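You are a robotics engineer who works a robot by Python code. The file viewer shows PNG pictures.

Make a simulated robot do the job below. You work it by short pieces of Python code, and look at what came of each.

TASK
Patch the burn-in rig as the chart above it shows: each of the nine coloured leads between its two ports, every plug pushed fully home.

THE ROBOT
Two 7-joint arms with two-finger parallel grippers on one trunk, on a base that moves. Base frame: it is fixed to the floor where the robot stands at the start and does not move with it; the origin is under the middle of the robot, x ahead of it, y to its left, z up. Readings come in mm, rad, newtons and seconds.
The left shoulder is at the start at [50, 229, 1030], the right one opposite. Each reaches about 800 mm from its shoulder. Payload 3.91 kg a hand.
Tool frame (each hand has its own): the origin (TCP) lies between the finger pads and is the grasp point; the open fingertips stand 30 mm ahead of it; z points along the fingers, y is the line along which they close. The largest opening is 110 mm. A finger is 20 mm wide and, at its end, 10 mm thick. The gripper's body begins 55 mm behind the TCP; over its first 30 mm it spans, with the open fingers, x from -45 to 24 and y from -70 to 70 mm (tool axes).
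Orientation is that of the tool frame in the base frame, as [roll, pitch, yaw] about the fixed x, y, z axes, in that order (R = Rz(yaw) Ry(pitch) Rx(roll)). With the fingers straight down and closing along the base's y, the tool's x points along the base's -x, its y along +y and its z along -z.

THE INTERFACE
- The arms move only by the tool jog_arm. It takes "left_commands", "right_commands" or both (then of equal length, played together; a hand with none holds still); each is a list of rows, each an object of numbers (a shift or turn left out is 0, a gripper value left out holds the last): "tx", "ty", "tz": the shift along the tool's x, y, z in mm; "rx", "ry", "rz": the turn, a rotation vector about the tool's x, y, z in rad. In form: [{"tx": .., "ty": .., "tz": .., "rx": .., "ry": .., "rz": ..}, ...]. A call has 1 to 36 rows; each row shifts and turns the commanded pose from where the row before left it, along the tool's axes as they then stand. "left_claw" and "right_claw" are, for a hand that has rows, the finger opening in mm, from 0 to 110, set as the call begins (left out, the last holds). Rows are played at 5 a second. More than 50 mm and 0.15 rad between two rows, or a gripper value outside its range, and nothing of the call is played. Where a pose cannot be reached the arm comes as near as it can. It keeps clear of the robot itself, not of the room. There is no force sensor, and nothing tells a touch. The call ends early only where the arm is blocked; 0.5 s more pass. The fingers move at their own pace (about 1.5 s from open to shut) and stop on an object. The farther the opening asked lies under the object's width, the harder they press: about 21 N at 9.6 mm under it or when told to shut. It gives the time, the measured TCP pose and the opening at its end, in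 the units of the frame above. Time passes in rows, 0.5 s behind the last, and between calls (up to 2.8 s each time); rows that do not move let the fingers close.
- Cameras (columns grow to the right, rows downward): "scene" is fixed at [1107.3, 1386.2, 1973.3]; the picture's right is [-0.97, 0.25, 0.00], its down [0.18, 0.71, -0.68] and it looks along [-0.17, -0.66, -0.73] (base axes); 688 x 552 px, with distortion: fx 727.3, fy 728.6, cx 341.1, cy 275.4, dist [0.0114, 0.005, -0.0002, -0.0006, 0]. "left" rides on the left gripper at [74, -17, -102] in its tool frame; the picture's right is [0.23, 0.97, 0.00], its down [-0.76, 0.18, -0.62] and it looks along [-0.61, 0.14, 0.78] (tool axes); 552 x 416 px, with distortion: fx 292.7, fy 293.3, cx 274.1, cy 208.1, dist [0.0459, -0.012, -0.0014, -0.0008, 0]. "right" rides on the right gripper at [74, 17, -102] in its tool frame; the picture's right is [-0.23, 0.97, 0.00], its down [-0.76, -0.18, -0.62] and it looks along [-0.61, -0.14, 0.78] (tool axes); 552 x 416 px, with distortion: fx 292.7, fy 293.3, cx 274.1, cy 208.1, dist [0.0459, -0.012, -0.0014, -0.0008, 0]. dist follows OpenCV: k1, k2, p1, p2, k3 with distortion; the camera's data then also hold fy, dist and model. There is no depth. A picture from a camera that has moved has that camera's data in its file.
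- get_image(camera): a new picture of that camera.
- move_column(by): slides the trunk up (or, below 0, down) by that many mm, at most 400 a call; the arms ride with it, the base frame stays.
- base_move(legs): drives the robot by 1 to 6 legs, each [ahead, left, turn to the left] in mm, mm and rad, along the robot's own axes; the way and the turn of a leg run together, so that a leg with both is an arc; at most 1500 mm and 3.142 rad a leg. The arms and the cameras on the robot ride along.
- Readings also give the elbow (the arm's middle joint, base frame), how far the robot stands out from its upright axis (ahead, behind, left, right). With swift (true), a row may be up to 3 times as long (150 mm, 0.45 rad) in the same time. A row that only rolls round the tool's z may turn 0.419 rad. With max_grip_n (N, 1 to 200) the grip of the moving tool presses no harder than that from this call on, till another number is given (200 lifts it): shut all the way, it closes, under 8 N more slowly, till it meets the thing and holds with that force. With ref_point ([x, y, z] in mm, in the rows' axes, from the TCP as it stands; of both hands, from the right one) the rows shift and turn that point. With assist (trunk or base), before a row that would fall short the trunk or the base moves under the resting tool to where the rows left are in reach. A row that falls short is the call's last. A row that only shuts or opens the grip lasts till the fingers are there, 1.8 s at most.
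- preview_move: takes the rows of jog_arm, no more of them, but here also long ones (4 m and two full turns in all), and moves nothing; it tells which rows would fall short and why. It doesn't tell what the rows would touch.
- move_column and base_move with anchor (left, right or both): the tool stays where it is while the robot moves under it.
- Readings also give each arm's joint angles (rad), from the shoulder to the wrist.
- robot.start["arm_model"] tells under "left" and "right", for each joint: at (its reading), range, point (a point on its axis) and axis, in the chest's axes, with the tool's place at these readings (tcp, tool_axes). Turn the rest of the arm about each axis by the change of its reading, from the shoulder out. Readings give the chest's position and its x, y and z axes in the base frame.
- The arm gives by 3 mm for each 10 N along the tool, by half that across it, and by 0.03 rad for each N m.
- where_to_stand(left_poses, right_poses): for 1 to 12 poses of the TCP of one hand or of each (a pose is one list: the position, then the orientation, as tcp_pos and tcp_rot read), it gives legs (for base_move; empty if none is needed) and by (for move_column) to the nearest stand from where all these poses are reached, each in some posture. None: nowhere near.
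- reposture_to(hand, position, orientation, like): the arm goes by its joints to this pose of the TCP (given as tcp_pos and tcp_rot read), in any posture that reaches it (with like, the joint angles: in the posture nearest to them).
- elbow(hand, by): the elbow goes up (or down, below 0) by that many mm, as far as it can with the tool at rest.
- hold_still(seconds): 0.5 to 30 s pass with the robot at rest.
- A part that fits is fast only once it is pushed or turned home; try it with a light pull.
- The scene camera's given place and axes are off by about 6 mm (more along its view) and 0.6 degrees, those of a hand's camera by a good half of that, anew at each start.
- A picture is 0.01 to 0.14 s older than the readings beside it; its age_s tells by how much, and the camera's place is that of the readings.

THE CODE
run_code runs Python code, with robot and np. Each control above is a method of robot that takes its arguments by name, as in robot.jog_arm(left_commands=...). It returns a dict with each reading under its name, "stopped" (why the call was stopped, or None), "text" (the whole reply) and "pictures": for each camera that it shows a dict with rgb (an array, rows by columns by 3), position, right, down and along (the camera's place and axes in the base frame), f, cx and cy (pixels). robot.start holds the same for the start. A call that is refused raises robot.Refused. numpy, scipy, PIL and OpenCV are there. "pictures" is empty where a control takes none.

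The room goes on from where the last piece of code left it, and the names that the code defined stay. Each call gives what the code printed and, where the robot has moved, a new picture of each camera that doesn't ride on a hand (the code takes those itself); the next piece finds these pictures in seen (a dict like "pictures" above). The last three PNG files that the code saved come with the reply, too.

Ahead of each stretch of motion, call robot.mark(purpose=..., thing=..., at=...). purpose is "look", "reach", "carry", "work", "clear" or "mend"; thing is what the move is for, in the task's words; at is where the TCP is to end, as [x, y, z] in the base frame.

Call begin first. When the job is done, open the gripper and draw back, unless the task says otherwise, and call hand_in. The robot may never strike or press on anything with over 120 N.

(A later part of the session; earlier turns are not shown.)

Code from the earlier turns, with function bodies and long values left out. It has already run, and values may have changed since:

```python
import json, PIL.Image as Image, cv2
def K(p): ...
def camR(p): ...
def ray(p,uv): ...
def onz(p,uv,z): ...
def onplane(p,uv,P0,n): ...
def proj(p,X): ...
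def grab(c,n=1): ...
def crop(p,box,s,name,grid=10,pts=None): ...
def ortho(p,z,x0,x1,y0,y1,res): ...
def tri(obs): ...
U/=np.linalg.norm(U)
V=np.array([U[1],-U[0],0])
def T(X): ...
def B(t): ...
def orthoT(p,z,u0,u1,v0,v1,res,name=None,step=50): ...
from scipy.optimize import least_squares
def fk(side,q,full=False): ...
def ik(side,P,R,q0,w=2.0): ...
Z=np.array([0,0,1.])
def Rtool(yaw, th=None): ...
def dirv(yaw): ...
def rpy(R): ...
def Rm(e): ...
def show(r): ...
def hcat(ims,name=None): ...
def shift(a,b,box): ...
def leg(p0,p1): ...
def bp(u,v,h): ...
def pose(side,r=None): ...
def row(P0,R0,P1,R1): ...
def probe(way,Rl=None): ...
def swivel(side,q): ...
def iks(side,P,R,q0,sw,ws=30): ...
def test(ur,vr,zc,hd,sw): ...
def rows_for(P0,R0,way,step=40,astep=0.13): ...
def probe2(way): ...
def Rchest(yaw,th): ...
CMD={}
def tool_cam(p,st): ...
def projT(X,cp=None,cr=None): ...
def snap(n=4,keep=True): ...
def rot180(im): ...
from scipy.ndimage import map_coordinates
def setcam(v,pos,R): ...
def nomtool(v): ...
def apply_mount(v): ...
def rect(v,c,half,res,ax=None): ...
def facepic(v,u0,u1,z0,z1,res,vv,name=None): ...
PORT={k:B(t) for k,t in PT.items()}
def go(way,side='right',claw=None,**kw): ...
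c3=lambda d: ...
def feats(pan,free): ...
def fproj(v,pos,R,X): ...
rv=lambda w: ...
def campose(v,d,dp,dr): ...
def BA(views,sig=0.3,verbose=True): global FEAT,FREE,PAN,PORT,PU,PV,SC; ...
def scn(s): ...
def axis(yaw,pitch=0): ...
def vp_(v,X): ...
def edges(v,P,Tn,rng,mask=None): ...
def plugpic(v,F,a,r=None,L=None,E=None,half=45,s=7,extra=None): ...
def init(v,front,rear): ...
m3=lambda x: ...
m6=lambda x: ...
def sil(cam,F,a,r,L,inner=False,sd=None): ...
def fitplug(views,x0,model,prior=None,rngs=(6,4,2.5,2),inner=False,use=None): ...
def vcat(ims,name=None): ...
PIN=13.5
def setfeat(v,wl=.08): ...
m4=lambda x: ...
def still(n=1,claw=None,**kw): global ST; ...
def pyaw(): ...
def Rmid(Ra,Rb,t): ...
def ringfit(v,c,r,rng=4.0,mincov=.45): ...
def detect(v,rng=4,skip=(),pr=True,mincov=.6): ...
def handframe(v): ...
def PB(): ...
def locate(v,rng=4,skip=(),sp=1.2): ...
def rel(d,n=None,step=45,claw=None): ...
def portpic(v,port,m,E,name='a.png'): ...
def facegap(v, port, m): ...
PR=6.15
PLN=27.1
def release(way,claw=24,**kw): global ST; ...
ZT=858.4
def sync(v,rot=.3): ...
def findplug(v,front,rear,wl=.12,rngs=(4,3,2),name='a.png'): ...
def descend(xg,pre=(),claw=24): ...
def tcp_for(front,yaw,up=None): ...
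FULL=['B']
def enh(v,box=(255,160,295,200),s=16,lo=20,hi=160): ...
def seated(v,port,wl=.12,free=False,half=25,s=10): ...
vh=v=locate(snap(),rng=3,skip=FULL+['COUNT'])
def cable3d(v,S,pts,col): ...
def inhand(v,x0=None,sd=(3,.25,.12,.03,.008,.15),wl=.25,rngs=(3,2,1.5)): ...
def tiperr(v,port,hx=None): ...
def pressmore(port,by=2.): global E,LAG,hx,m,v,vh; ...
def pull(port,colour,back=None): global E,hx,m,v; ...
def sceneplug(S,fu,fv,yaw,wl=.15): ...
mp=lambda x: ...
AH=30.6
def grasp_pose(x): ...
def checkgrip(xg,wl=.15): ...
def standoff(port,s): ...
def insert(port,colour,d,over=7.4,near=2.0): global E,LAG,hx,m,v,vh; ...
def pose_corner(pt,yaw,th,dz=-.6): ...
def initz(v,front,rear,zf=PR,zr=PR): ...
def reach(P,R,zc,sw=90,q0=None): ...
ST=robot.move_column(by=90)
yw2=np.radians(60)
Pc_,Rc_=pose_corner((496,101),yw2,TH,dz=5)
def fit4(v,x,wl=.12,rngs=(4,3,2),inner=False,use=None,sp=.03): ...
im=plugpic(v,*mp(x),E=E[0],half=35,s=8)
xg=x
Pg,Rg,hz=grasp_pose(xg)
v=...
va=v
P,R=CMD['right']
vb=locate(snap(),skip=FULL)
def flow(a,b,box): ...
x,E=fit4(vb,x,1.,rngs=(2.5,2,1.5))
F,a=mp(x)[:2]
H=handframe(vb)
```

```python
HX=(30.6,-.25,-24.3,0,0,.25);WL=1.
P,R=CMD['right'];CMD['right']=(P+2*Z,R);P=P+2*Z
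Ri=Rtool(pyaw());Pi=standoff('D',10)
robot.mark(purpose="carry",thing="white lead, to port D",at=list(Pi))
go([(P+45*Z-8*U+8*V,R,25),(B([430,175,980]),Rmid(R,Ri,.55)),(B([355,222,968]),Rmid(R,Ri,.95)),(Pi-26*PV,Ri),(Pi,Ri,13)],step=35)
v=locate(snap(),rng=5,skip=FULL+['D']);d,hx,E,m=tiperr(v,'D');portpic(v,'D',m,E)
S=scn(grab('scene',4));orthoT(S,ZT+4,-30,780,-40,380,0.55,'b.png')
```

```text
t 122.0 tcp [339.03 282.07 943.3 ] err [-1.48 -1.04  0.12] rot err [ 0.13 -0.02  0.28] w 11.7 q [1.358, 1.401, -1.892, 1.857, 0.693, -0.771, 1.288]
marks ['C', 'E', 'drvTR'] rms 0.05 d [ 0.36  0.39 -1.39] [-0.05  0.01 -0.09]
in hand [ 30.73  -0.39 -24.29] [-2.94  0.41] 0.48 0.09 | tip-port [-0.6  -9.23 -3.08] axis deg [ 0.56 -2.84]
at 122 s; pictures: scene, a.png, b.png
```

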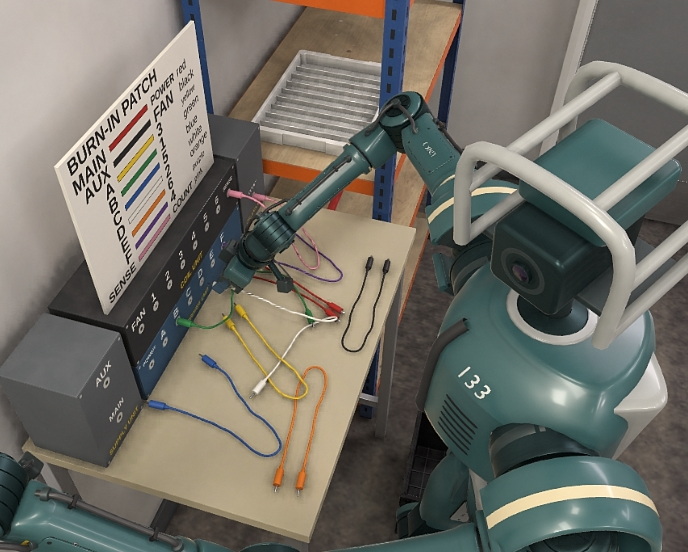

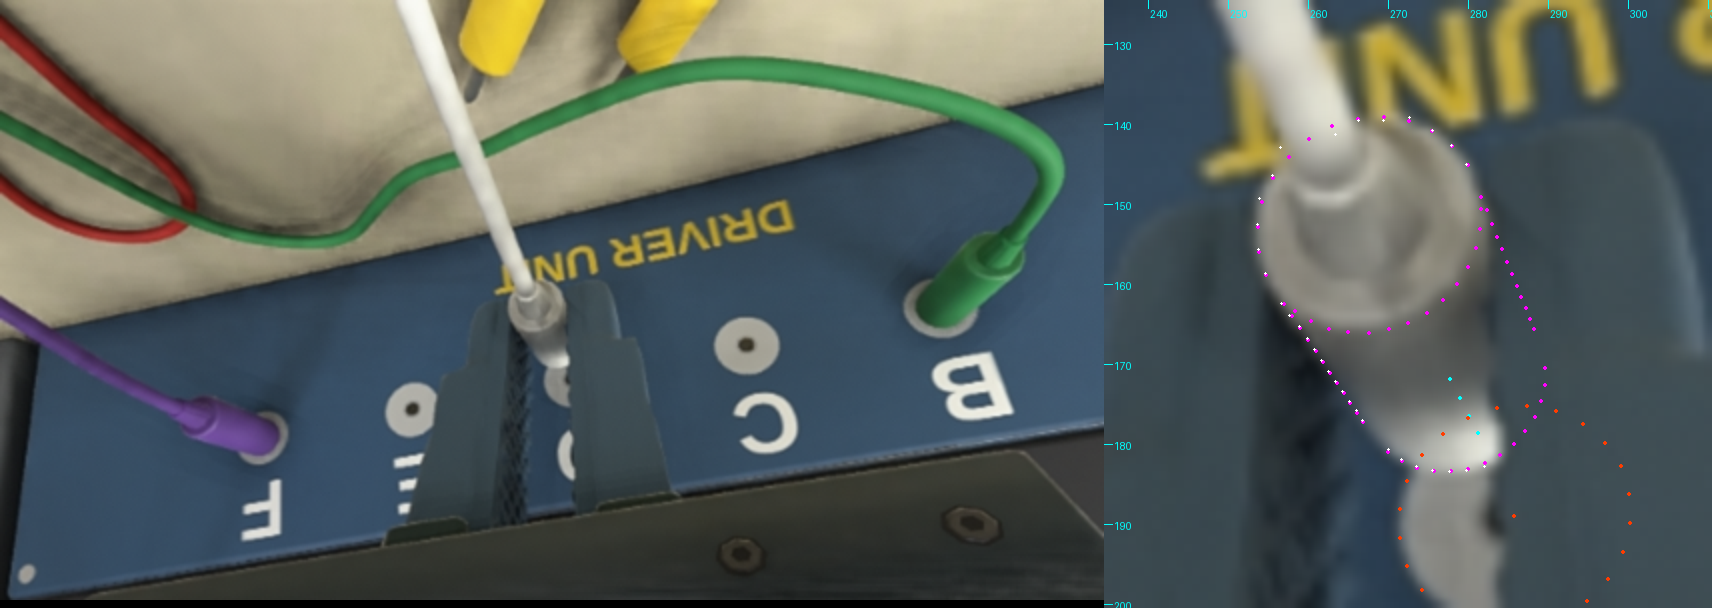

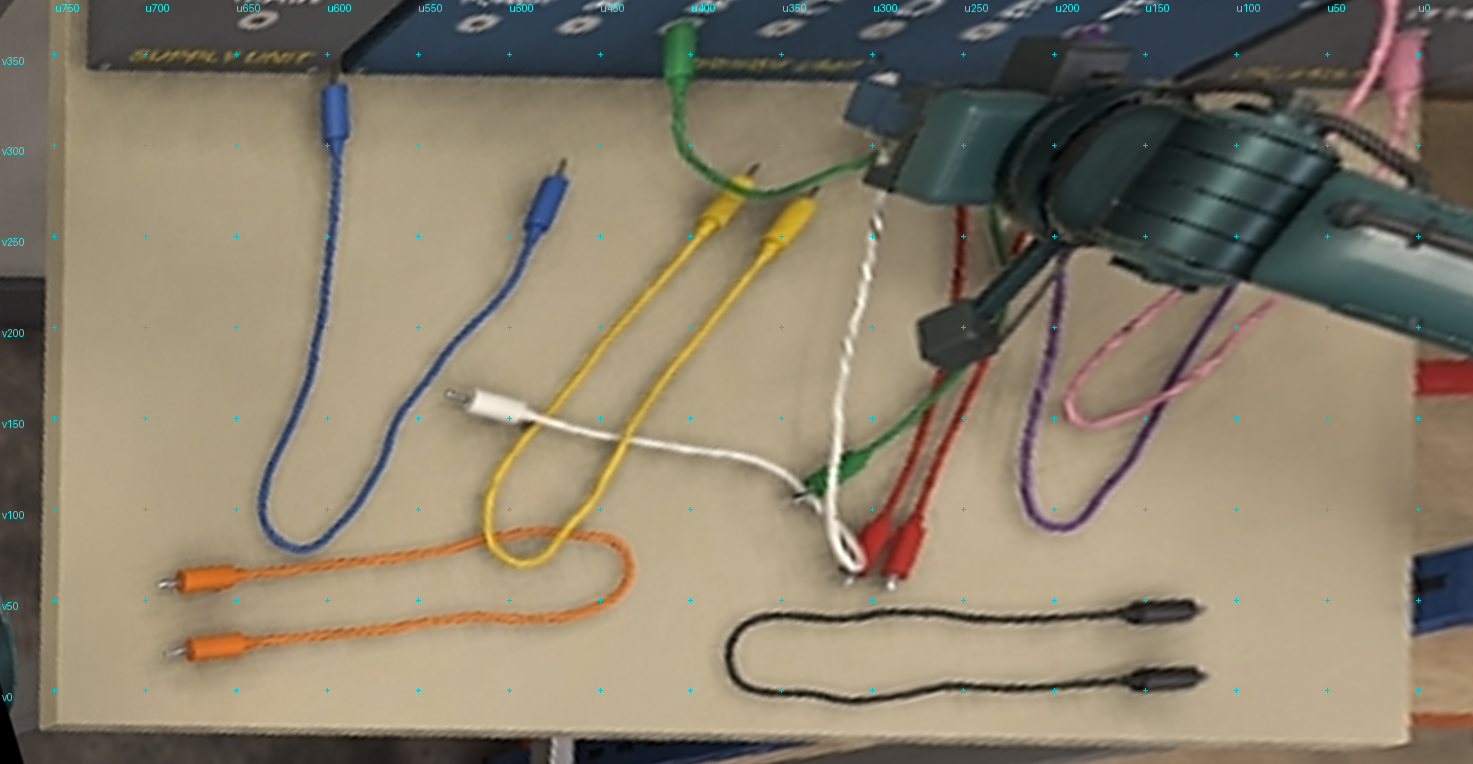

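```python
AIM=np.array([-.1,0,-.3])
def insert(port,colour,d,over=7.6,near=2.0):
    global v,hx,E,m,vh,LAG
    robot.mark(purpose="work",thing=f"{colour} plug into port {port.lstrip('p')}",at=list(tcp_for(PORT[port],pyaw())))
    def meas():
        global v,hx,E,m
        v=locate(snap(),rng=3,skip=FULL+[port]);d,hx,E,m=tiperr(v,port,hx);return d-AIM
    d=d-AIM;w=np.cross(m[1],PV)
    if np.hypot(d[0],d[2])>.5 or d[1]<-12 or np.linalg.norm(w)>.022:
        P,R=CMD['right'];dR=rv(w) if np.linalg.norm(w)>.022 else np.eye(3);arm=m[0]+PIN*m[1]-v['P']
        if go([(P+arm-dR@arm+PB()@np.array([-d[0],max(0,-near-d[1]),-d[2]]),dR@R)],step=12) is None: return False
        d=meas()
        if np.hypot(d[0],d[2])>1.4:
            rel([-d[0],max(0,-1.5-d[1]),-d[2]]);d=meas()
            if np.hypot(d[0],d[2])>1.4: print('not aligned');return False
    P,R=CMD['right'];Pa=P+PB()@np.array([-d[0],max(0,-d[1]-.3),-d[2]]);Pm=Pa+PV*(min(-d[1],.3)+6.)
    go([(Pa,R,6),(Pm,R,3.5)])
    d=meas()
    if d[1]<2.5: print('did not enter');portpic(v,port,m,E);return False
    go([(Pm+PV*(PIN-6+over),R,5)])
    d=meas();vh=v;g=facegap(v,port,m);LAG=PIN+over-d[1];print('lag',round(LAG,1));portpic(v,port,m,E)
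    return d[1]>PIN-.7 and LAG>5.5 and g<.8
ok=insert('D','white',d);print(ok)
if ok: print(pull('D','white'))
```

```text
t 122.5 tcp [339.1  287.76 941.7 ] err [-2.26 -1.37 -2.04] rot err [-0.05  0.33  0.31] w 11.7 q [1.337, 1.393, -1.885, 1.855, 0.604, -0.766, 1.365]
marks ['C', 'E', 'drvTR', 'drvBR'] rms 0.17 d [-0.19  0.4   0.  ] [ 0.08  0.05 -0.08]
in hand [ 30.41  -0.38 -24.29] [-2.05  0.85] 0.43 0.12 | tip-port [-0.33 -2.72 -0.66] axis deg [0.46 0.6 ]
t 123.6 tcp [337.   297.01 942.5 ] err [-4.45 -0.85 -1.6 ] rot err [0.21 0.57 0.32] w 11.7 q [1.344, 1.375, -1.88, 1.82, 0.642, -0.756, 1.33]
marks ['C', 'E', 'drvBR'] rms 0.02 d [1.11 0.46 0.12] [-0.08  0.09 -0.03]
in hand [ 30.4   -0.37 -24.29] [-2.05  0.88] 0.44 0.16 | tip-port [-0.3   5.43 -0.75] axis deg [0.54 0.32]
t 124.7 tcp [338.93 307.66 942.4 ] err [-2.31 -5.29 -1.7 ] rot err [0.48 1.08 0.4 ] w 11.7 q [1.349, 1.347, -1.873, 1.772, 0.691, -0.749, 1.288]
marks ['C', 'E'] rms 0.0 d [ 0.38 -0.12 -0.54] [ 0.02 -0.01 -0.  ]
in hand [ 30.32  -0.4  -24.29] [-2.29  0.21] 0.46 0.18 | tip-port [-0.6  15.79 -1.06] axis deg [-0.05 -0.45]
gap 0.08 side -0.29 range bias -2.57
lag 5.3
False
at 125 s; pictures: scene, a.png
```

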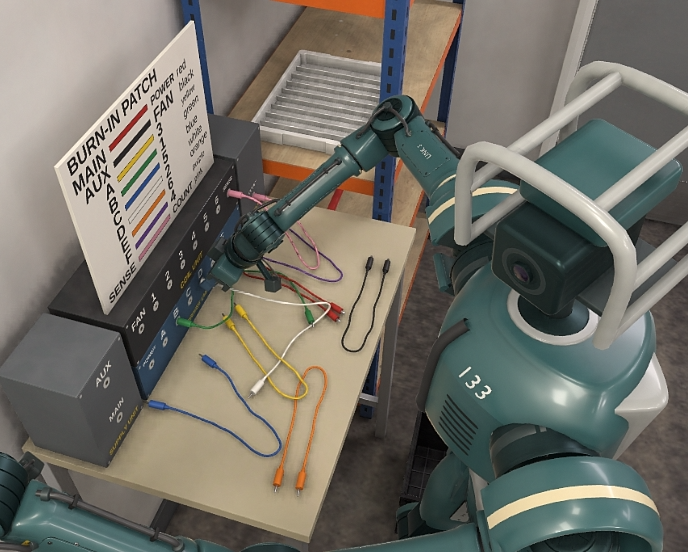

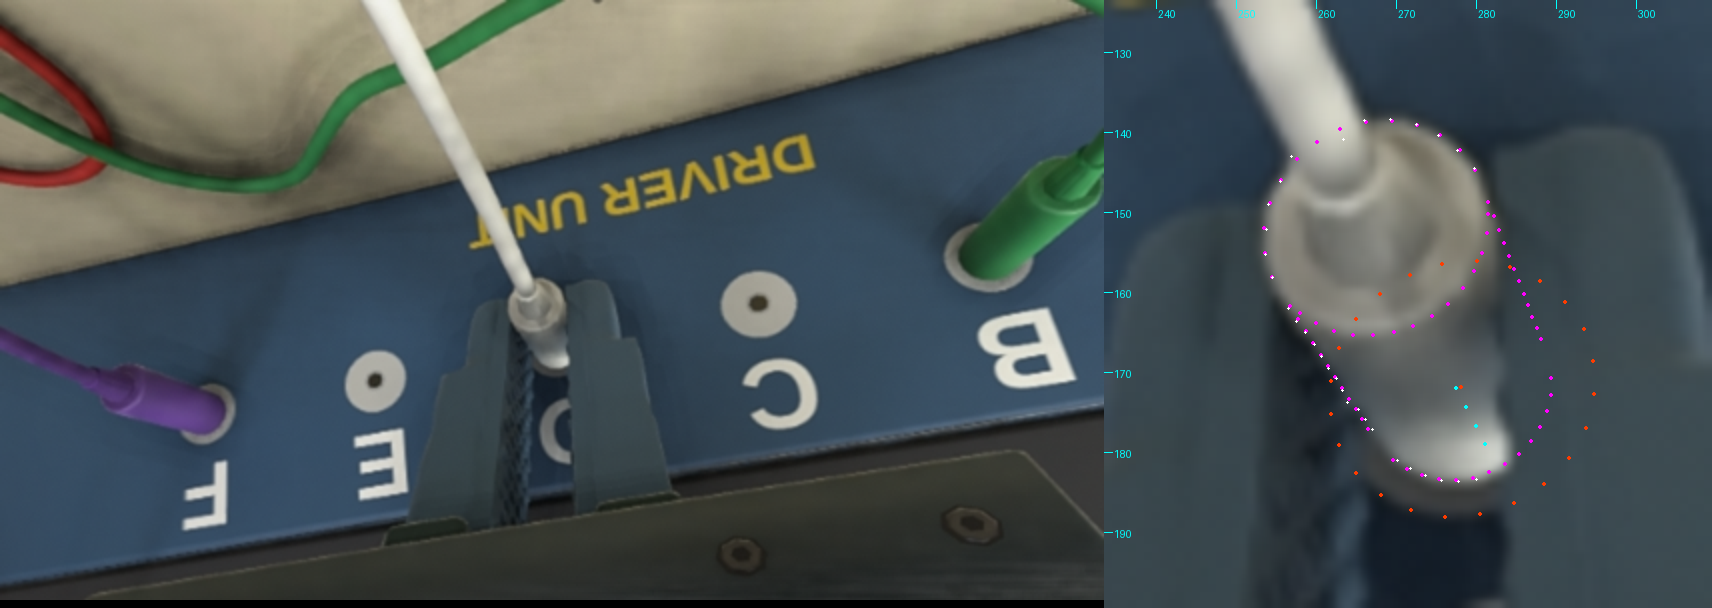

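```python
import inspect
print(pull('D','white'),FULL)
S=scn(grab('scene',4)); orthoT(S,ZT+4,-30,780,-40,380,0.55,'b.png')
```

```text
in hand [ 30.39  -0.37 -24.29] [-2.17  0.51] 0.48 0.17 | tip-port [-0.41 15.86 -0.99] axis deg [ 0.25 -0.33]
t 125.5 tcp [338.99 307.38 942.1 ] err [-2.34  1.54 -2.  ] rot err [0.11 0.5  0.28] w 11.7 q [1.34, 1.353, -1.869, 1.784, 0.661, -0.75, 1.312]
marks ['C', 'E'] rms 0.0 d [ 0.29 -0.04 -0.46] [-0.02  0.02  0.01]
in hand [ 30.34  -0.34 -24.3 ] [-1.99  0.94] 0.47 0.14 | tip-port [-0.12 15.83 -0.72] axis deg [0.64 0.44]
plug moved -0.03 cmd-actual [ 1.17 -2.36  2.43]
True ['B', 'COUNT', 'F', 'SENSE', 'D']
at 125 s; pictures: scene, a.png, b.png
```

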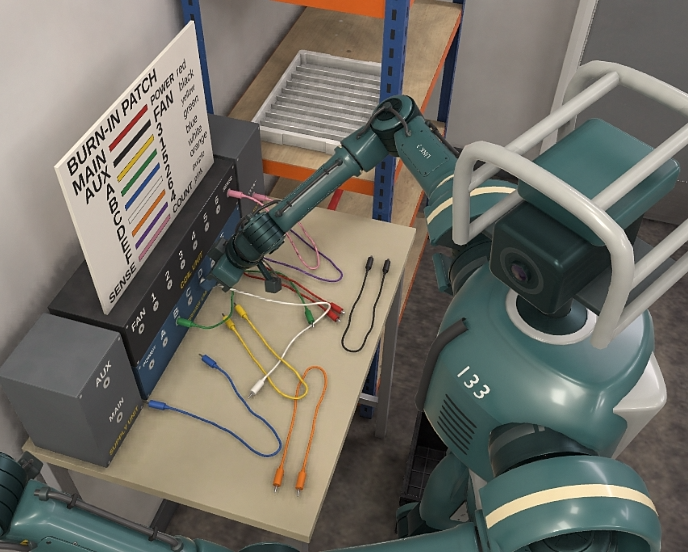

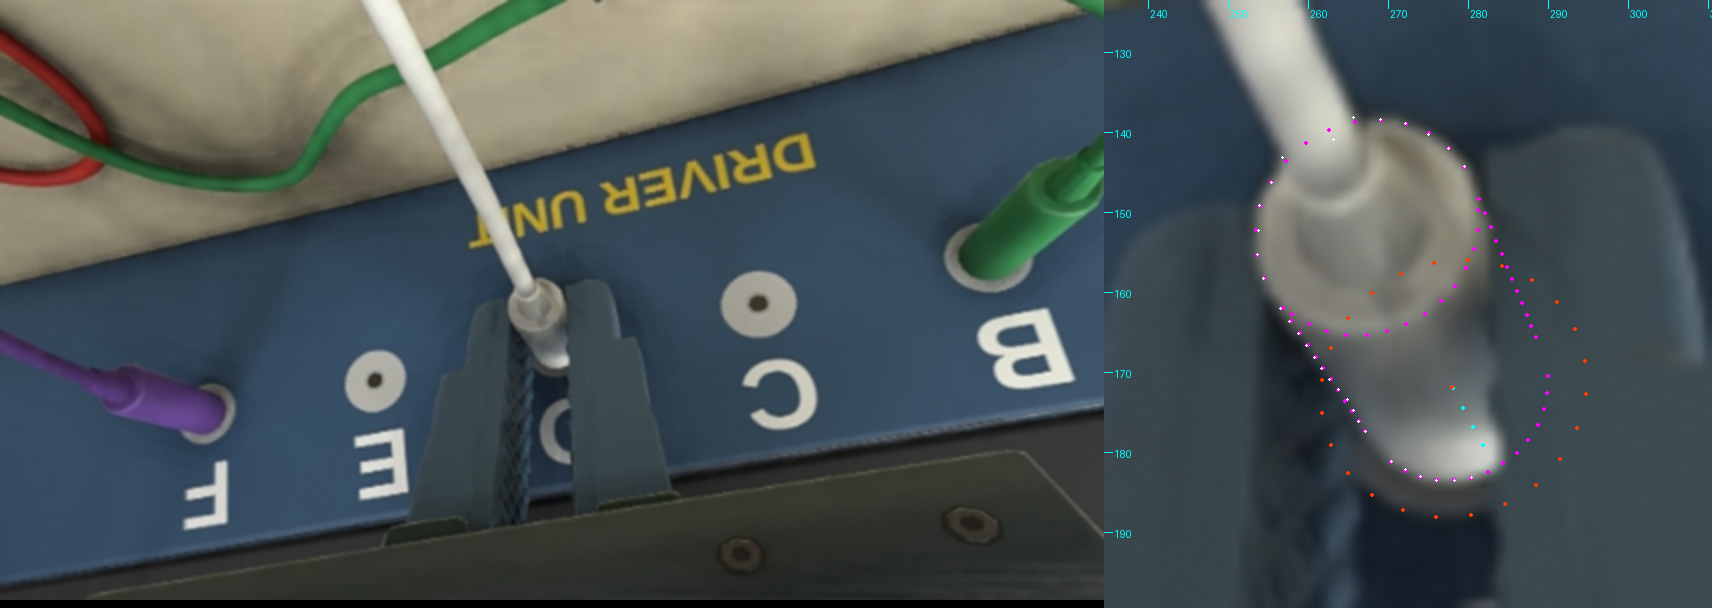

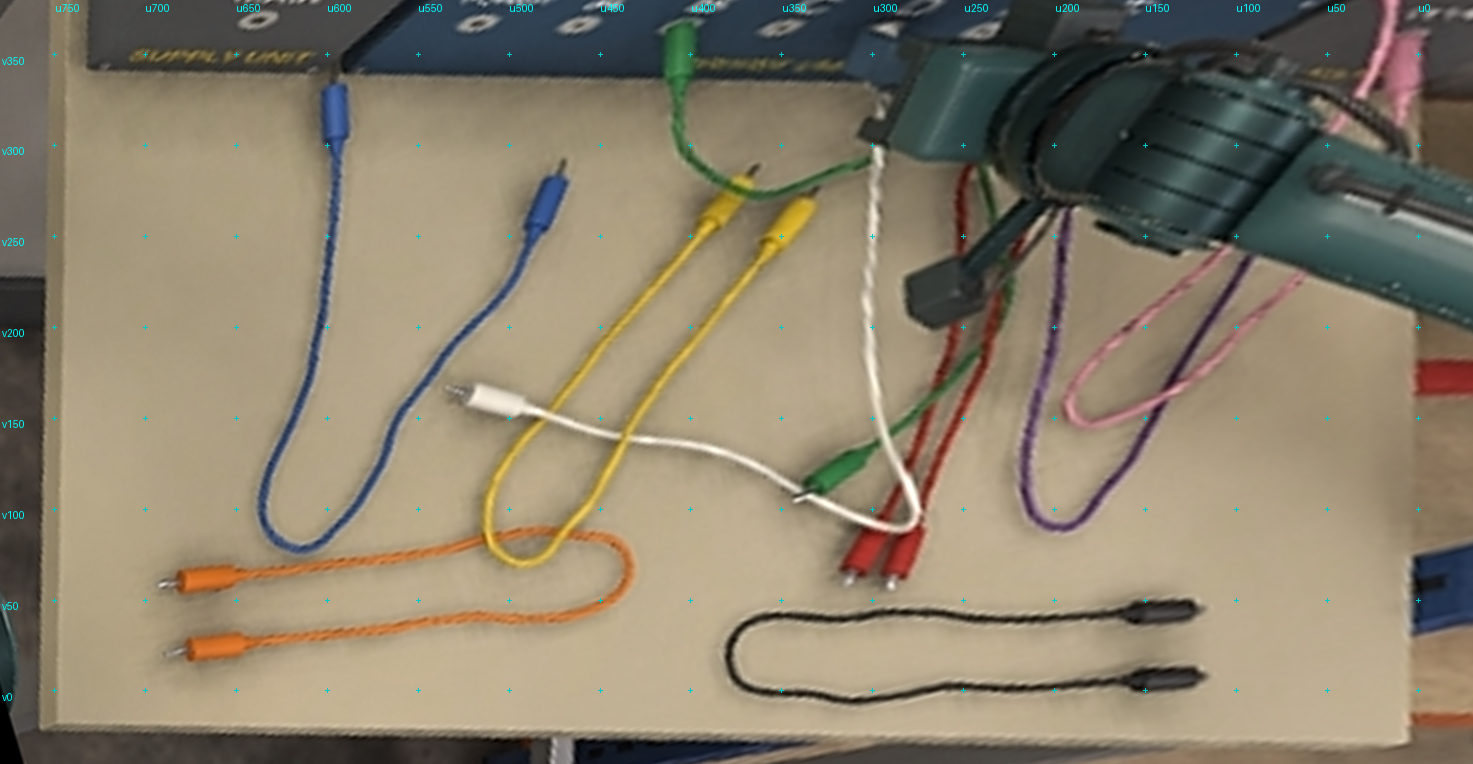

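```python
WL=.25
xs,im=sceneplug(S,372,280,-40);xs2,im2=sceneplug(S,336,270,-38)
hcat([im,im2,crop(S,(170,250,350,420),4,None,grid=0)],'a.png')
x=np.r_[xs,0.];Pg,Rg,hz=grasp_pose(x);print(T(Pg),hz,reach(Pg,Rg,ST['chest position'][2]))
print(T(CMD['right'][0]),ST['chest position'])
```

```text
scene plug [373.55 278.52] -38.5 0.11
scene plug [340.64 265.26] -38.0 0.12
[392.6  254.57 888.86] -25.01032569218023 (np.float64(0.0), array([ 0.82,  1.05, -1.34,  1.79,  0.5 , -1.42,  1.94]), 413, array([ 215.,   31., 1151.]))
[341.34 305.84 944.1 ] [705.2, 941.3, 1265.4]
at 125 s; pictures: a.png
```

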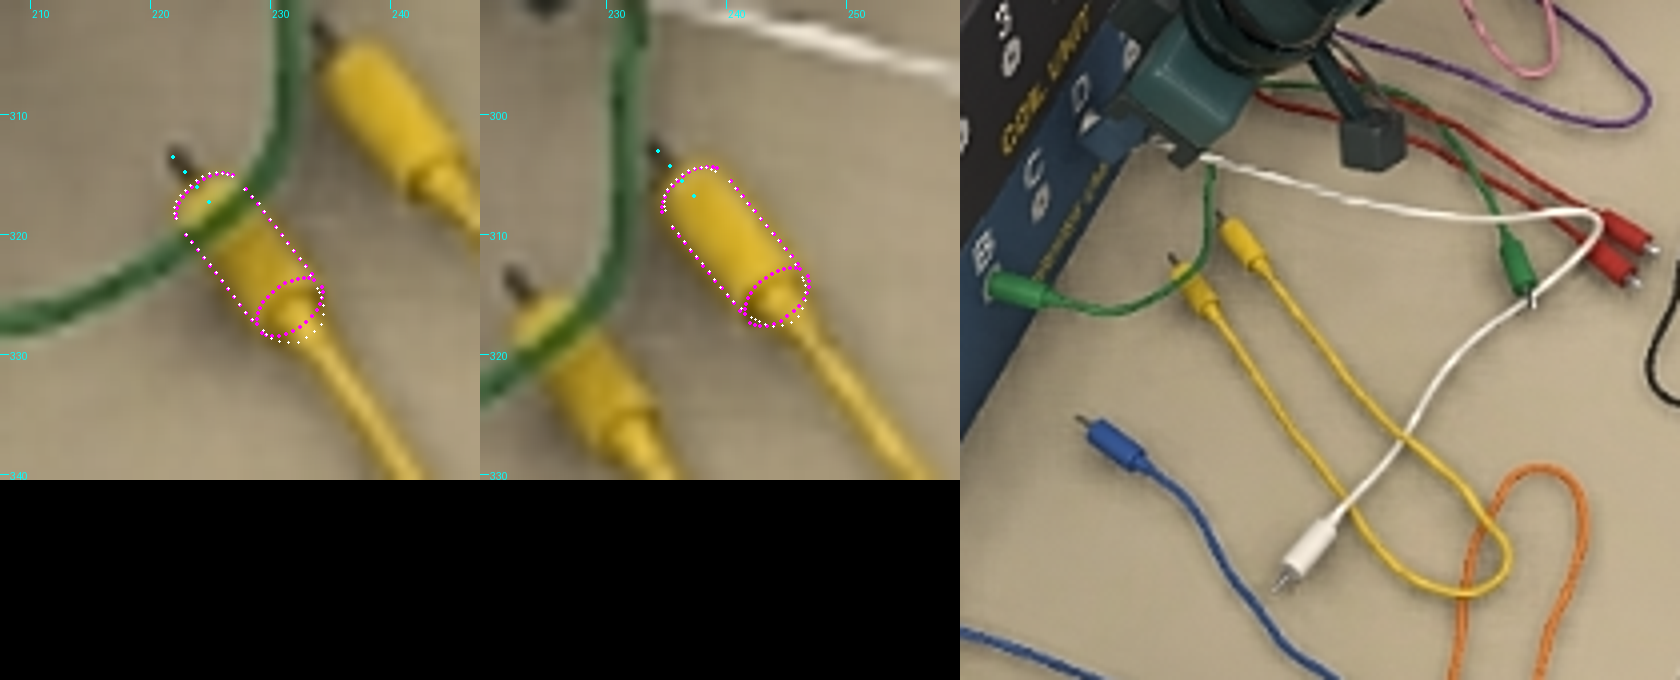

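```python
P,R=CMD['right']
Ph=Pg-45*dirv(x[2])+28*Z
robot.mark(purpose="reach",thing="yellow plug",at=list(Ph))
release([(P-36*R[:,2]+2*PV,R,18),(B([400,240,978]),Rmid(R,Rg,.8)),(B([418,222,955]),Rg),(Ph,Rg,25)])
v=locate(snap(),skip=FULL);sync(v)
x,E=fit4(v,x,wl=.15)
hcat([crop(v,(0,0,552,416),2,None,grid=0),plugpic(v,*mp(x),E=E[0],half=43,s=7)],'a.png')
```

```text
t 128.1 tcp [419.37 218.48 915.4 ] err [-1.24 -0.87 -1.46] w 23.5 q [1.264, 1.042, -1.859, 1.963, 0.648, -1.463, 2.194]
marks ['C'] rms 0.0 d [-0.23 -0.09  0.22] [-0.   -0.   -0.01]
sync [ 1.45 -0.98 -1.92] [ 0.03 -0.12  0.1 ]
plug [372.13 279.58] [-39.12  -0.32] 0.04
at 128 s; pictures: scene, a.png
```

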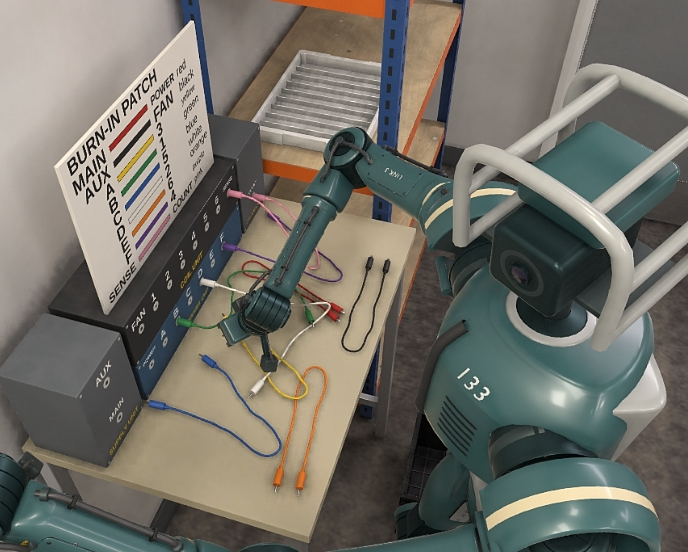

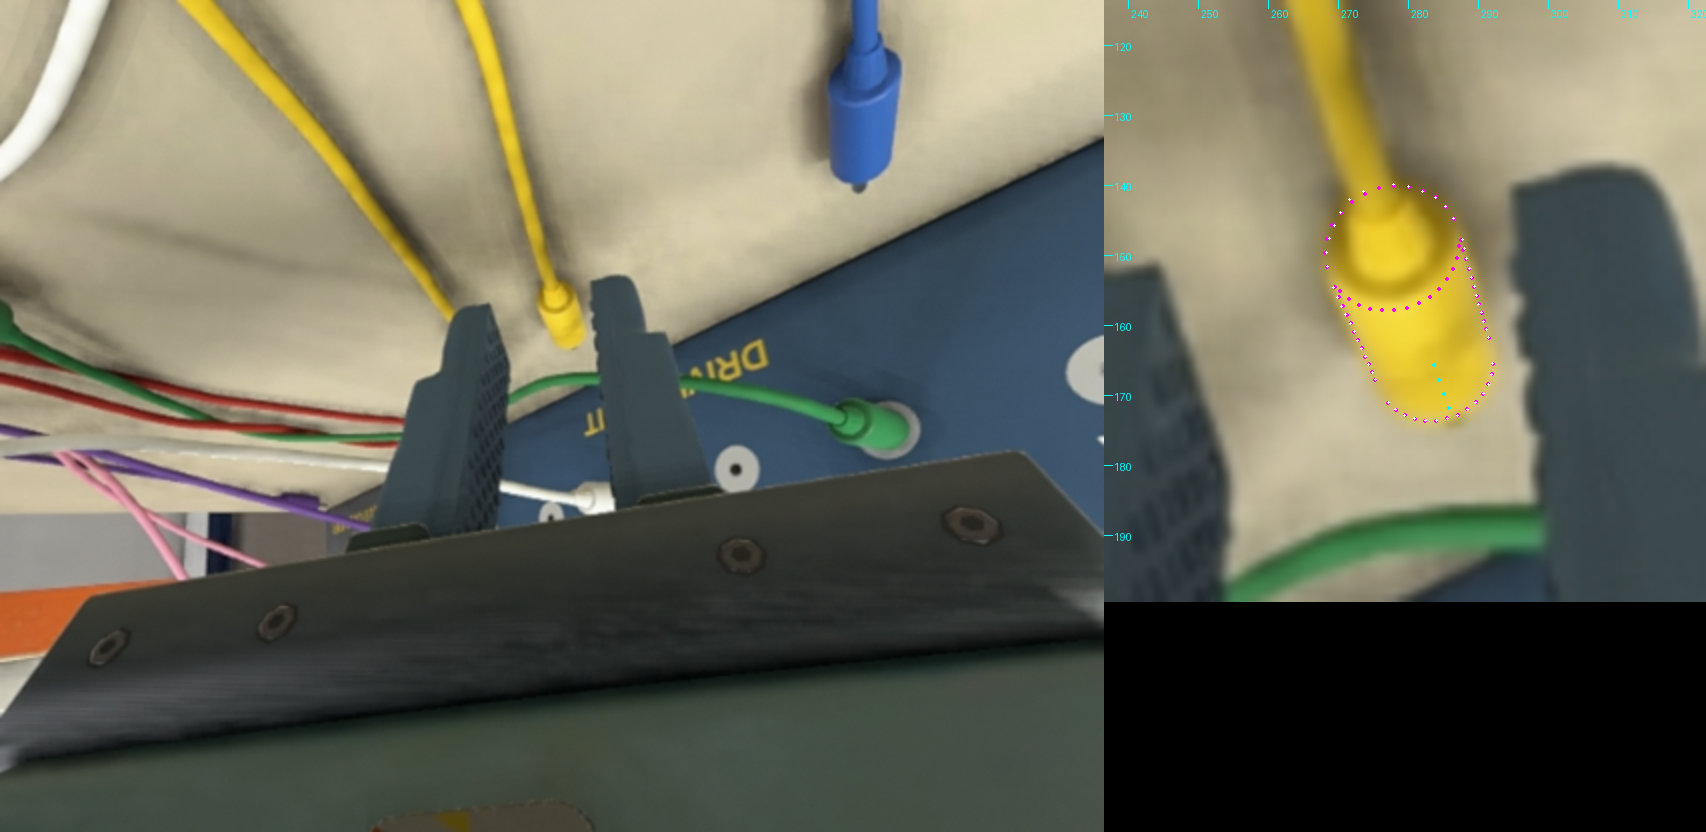

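```python
x[3]=0.;Pg,Rg,hz=grasp_pose(x)
robot.mark(purpose="reach",thing="yellow plug",at=list(Pg))
go([(Pg-18*dirv(x[2])+8*Z,Rg,20),(Pg,Rg,12)])
v,x,im=checkgrip(x);im.save('a.png')
xb,Eb=None,None
```

```text
t 129.5 tcp [387.84 255.72 892.4 ] err [-3.6  -0.12  3.54] rot err [-0.02  0.02  0.41] w 23.5 q [1.262, 1.054, -1.892, 1.794, 0.651, -1.302, 2.114]
no marks
plug [371.86 278.87] [-38.61   1.69] 0.13
in hand [ 29.08   1.35 -25.98] yaw,pitch [0.26 1.74] tcp z 891.4 cmd 888.9
at 130 s; pictures: scene, a.png
```

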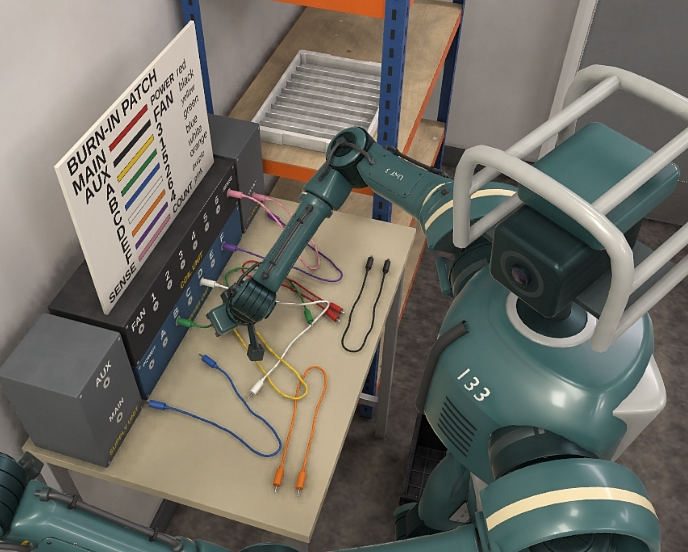

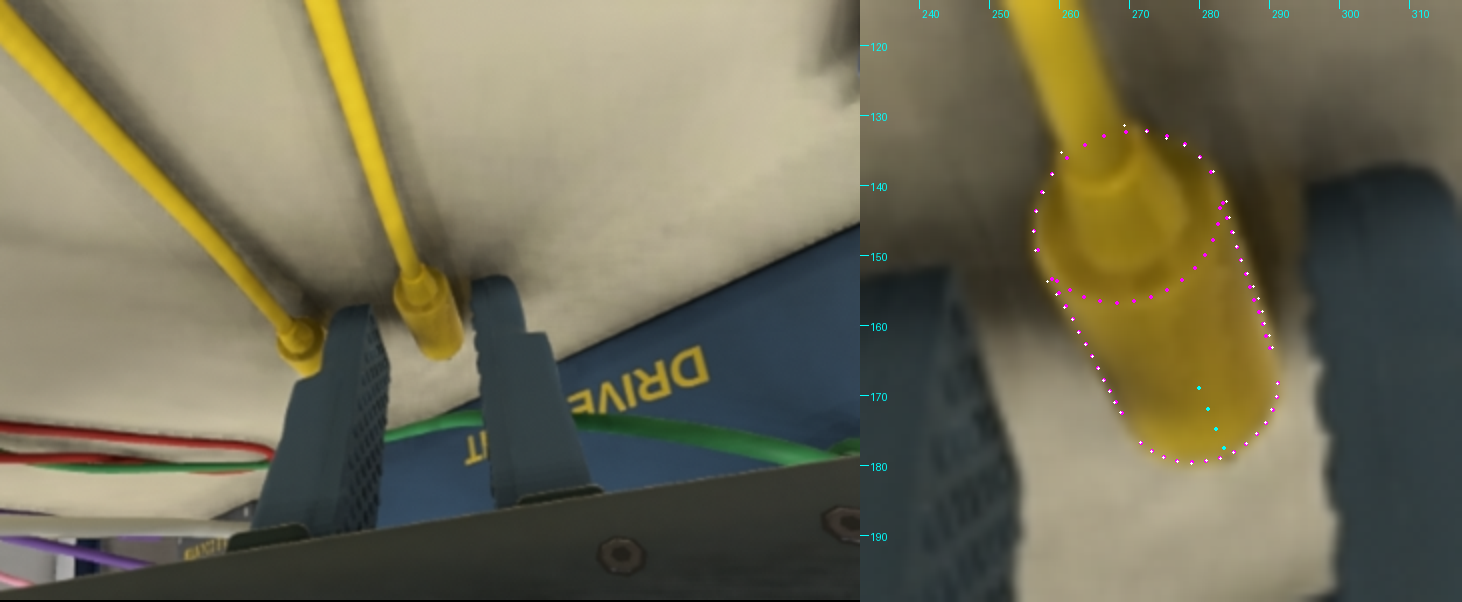

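```python
import ast
HX=(29.5,1.3,-25.5,0,0,.25)
try:
    xx,e,E,m=inhand(v,None,wl=.15);print(xx[:3],np.degrees(xx[3:5]),xx[5],e)
except Exception as ex: print(ex)
print(AH,PR,PLN,AIM)
```

```text
[ 27.61   1.51 -25.51] [-0.05  0.05] 0.19165818959406894 0.09416445654124529
30.6 6.15 27.1 [-0.1  0.  -0.3]
at 130 s; pictures: none, as the robot has not moved
```

```python
P,R=CMD['right'];a_=dirv(x[2]);l_=np.cross(Z,a_)
robot.mark(purpose="reach",thing="yellow plug",at=list(P-2*a_))
go([(P-2*a_+1.2*l_-.6*Z,R)],claw=0)
still(1,claw=0)
HX=(30.,-.25,-25.2,0,0,.25)
v=locate(snap(),skip=FULL);xx,e,E,m=inhand(v,None,wl=.15);print(xx[:3],np.degrees(xx[3:5]),xx[5],e,T(v['P']))
hcat([crop(v,(60,0,490,300),2,None,grid=0),plugpic(v,*m,E=E[0],half=43,s=7)],'a.png')
```

```text
t 130.3 tcp [390.65 254.95 889.9 ] err [-2.98 -0.08  1.64] rot err [0.04 0.19 0.02] w 11.9 q [1.258, 1.045, -1.89, 1.794, 0.653, -1.309, 2.122]
t 130.7 w 11.9 None
marks ['drvBR', 'cntBL'] rms 0.04 d [-0.15  0.02  1.25] [-0.07  0.02 -0.01]
[ 29.87  -0.26 -25.2 ] [0.01 0.11] 0.24039776743914218 0.05761339536514693 [391.49 256.27 889.64]
at 131 s; pictures: scene, a.png
```

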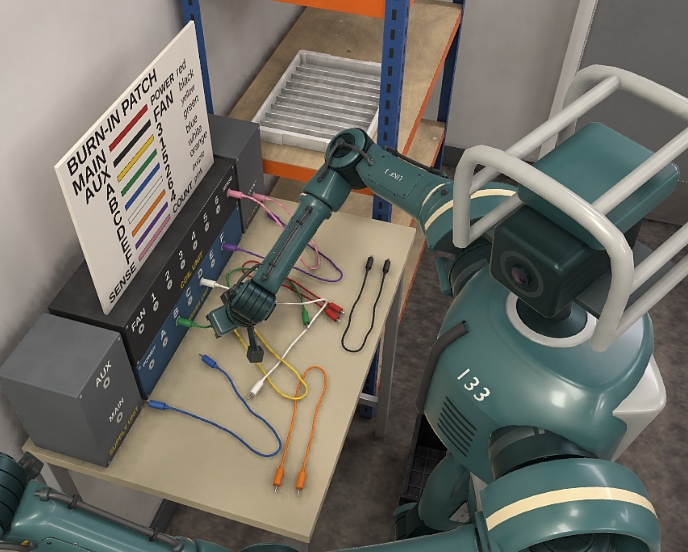

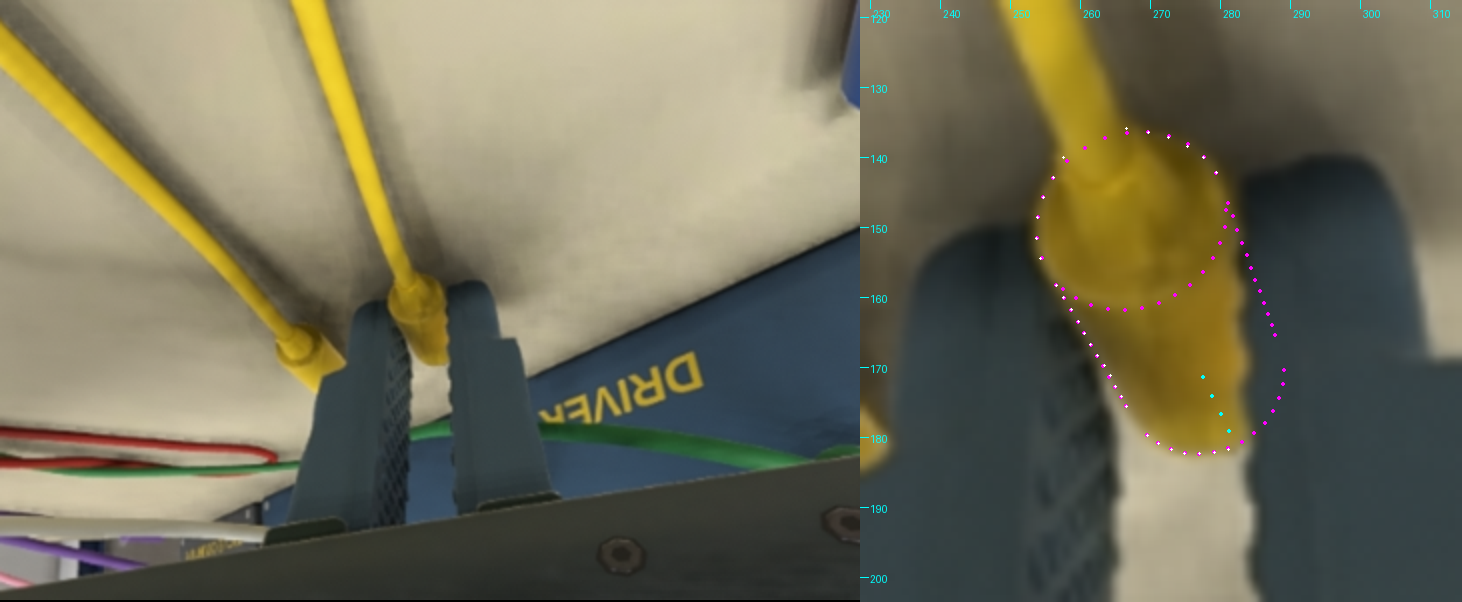

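```python
Ri=Rtool(pyaw());Pi=standoff('A',10);P,R=CMD['right']
robot.mark(purpose="carry",thing="yellow plug to port A",at=list(Pi))
go([(B([405,246,900]),R,20),(B([445,240,908]),Rmid(R,Ri,.45)),(B([488,246,928]),Rmid(R,Ri,.9)),(Pi-24*PV,Ri,30),(Pi,Ri,14)])
v=locate(snap(),rng=5,skip=FULL+['A']);d,hx,E,m=tiperr(v,'A');portpic(v,'A',m,E)
S=scn(grab('scene',4)); orthoT(S,ZT+4,-30,780,-40,380,0.55,'b.png')
```

```text
t 133.5 tcp [497.26 285.78 945.5 ] err [-2.05 -0.28  1.42] rot err [-0.05  0.16 -0.23] w 11.9 q [1.41, 0.991, -1.894, 1.855, 0.668, -1.079, 1.588]
marks ['POWER', 'C', 'supBR', 'drvTL', 'drvBL'] rms 0.03 d [ 0.47 -0.69 -0.17] [-0.07  0.03 -0.06]
in hand [ 29.81  -0.22 -25.2 ] [0.29 0.1 ] 0.26 0.07 | tip-port [-2.31 -9.85  0.97] axis deg [-0.13  0.26]
at 136 s; pictures: scene, a.png, b.png
```

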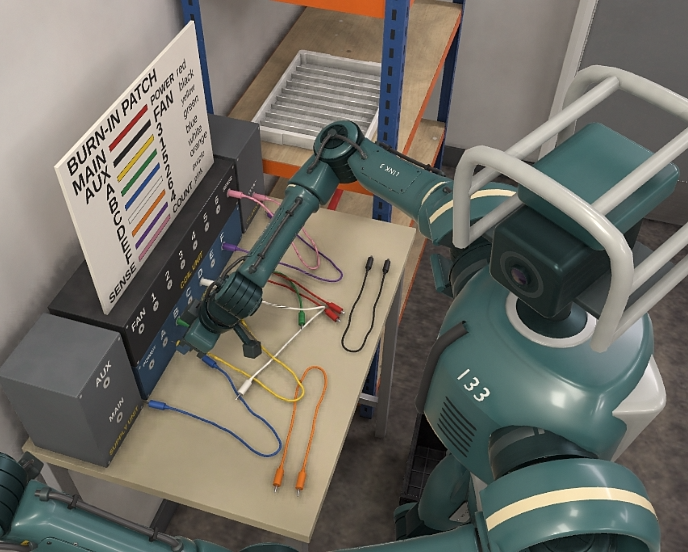

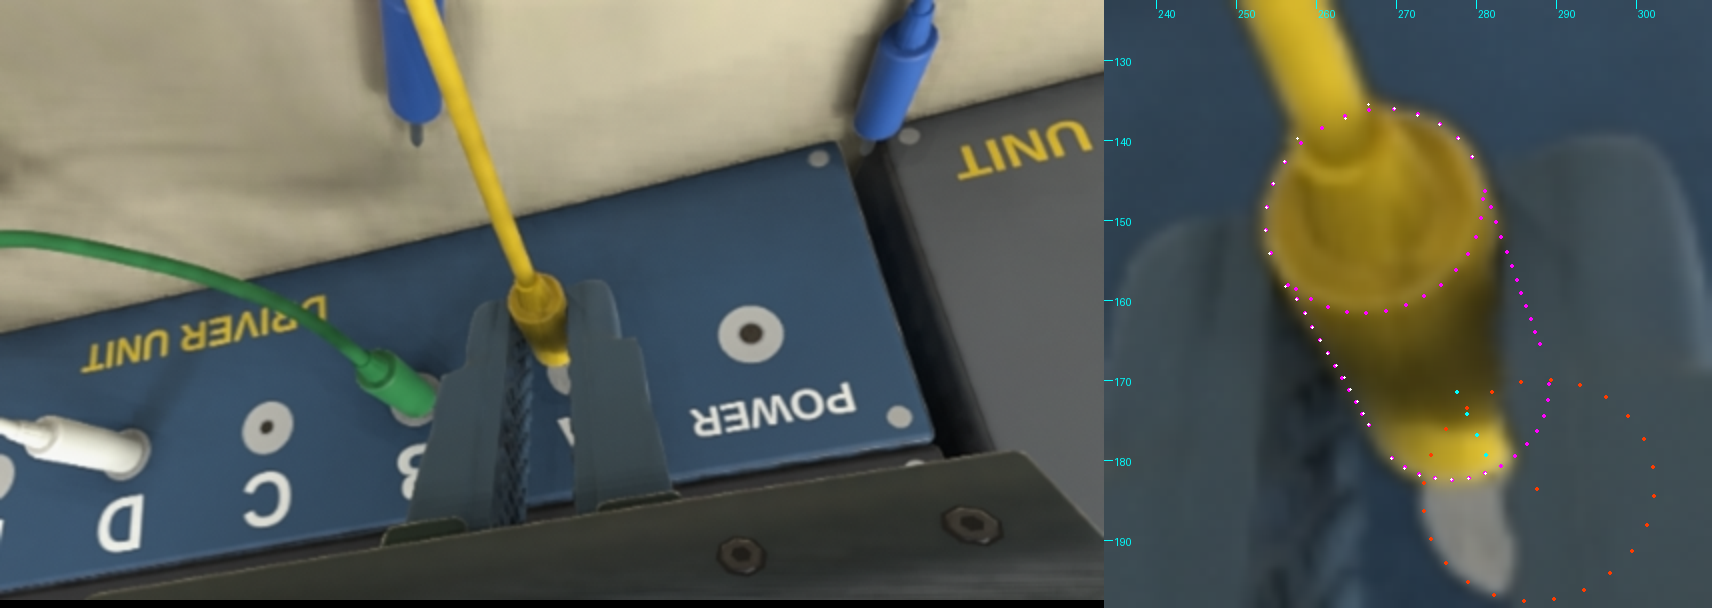

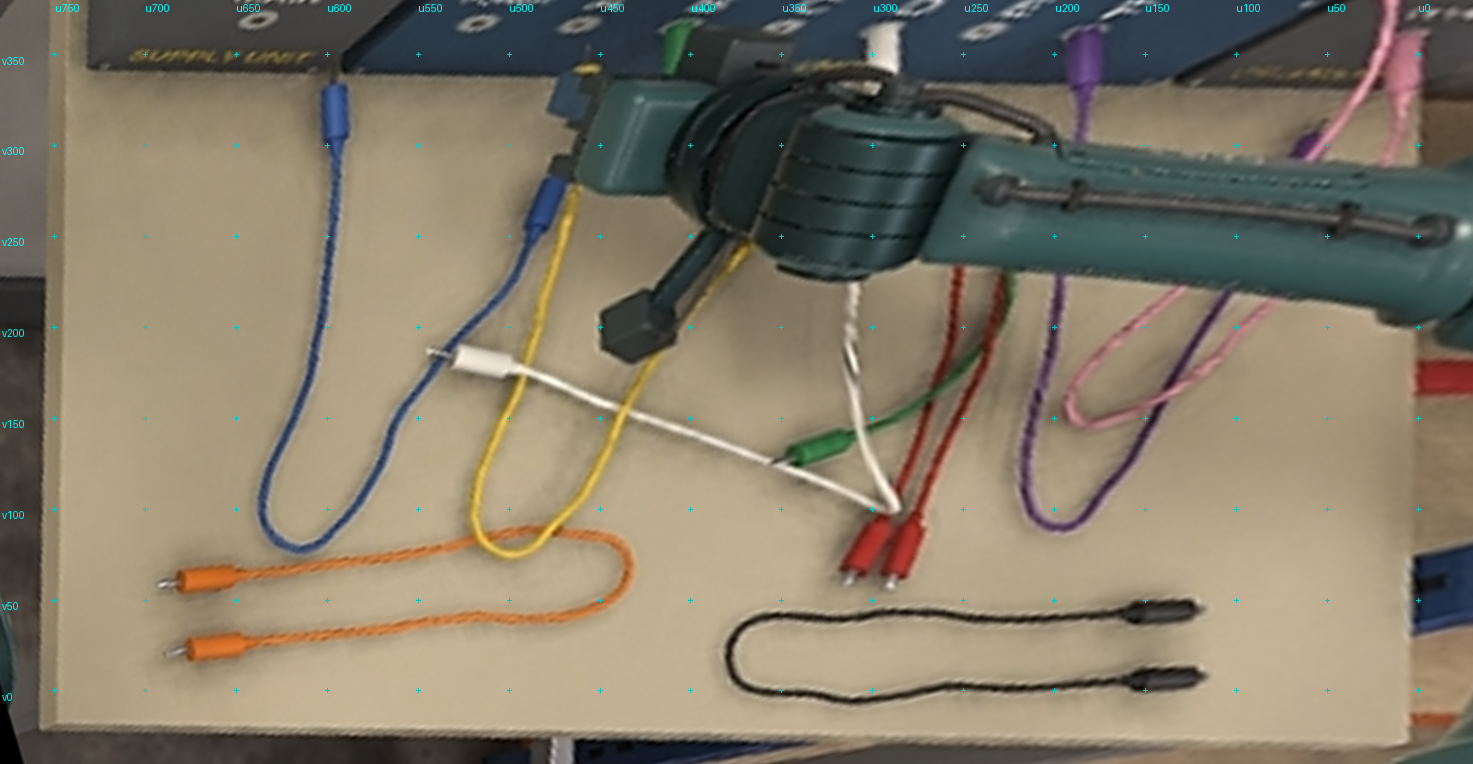

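```python
ok=insert('A','yellow',d);print(ok)
```

```text
t 136.8 tcp [498.04 291.86 943.5 ] err [-3.36 -2.08  0.69] rot err [-0.05  0.16 -0.23] w 11.9 q [1.405, 0.976, -1.888, 1.822, 0.679, -1.065, 1.576]
marks ['POWER', 'C', 'supBR', 'drvTL', 'drvBL'] rms 0.03 d [0.29 0.26 1.05] [ 0.07 -0.02 -0.03]
in hand [ 29.79  -0.22 -25.2 ] [0.33 0.14] 0.26 0.06 | tip-port [-0.21 -2.53 -1.02] axis deg [-0.11  0.32]
t 138.1 tcp [499.   299.59 944.  ] err [-2.39 -2.88  0.48] rot err [0.12 0.25 0.  ] w 11.9 q [1.433, 0.962, -1.915, 1.792, 0.703, -1.042, 1.566]
marks ['POWER', 'C', 'supBR', 'drvTL', 'drvBL'] rms 0.04 d [-1.07  0.75  0.74] [-0.08  0.08  0.02]
in hand [ 29.83  -0.22 -25.2 ] [0.38 0.17] 0.27 0.09 | tip-port [ 0.11  4.57 -0.5 ] axis deg [-0.05  0.17]
t 139.8 tcp [498.25 310.47 944.2 ] err [-2.92 -7.1   0.68] rot err [ 0.33  0.93 -0.07] w 11.9 q [1.435, 0.944, -1.906, 1.74, 0.745, -1.023, 1.522]
marks ['POWER', 'C', 'supBR', 'drvTL', 'drvBL'] rms 0.02 d [-0.09 -1.27  0.6 ] [-0.08  0.05 -0.05]
in hand [ 29.73  -0.23 -25.2 ] [0.9  0.09] 0.27 0.08 | tip-port [ 0.02 14.45 -0.41] axis deg [-0.15  0.03]
gap -0.04 side 0.17 range bias -1.01
lag 6.7
True
at 140 s; pictures: scene, a.png
```

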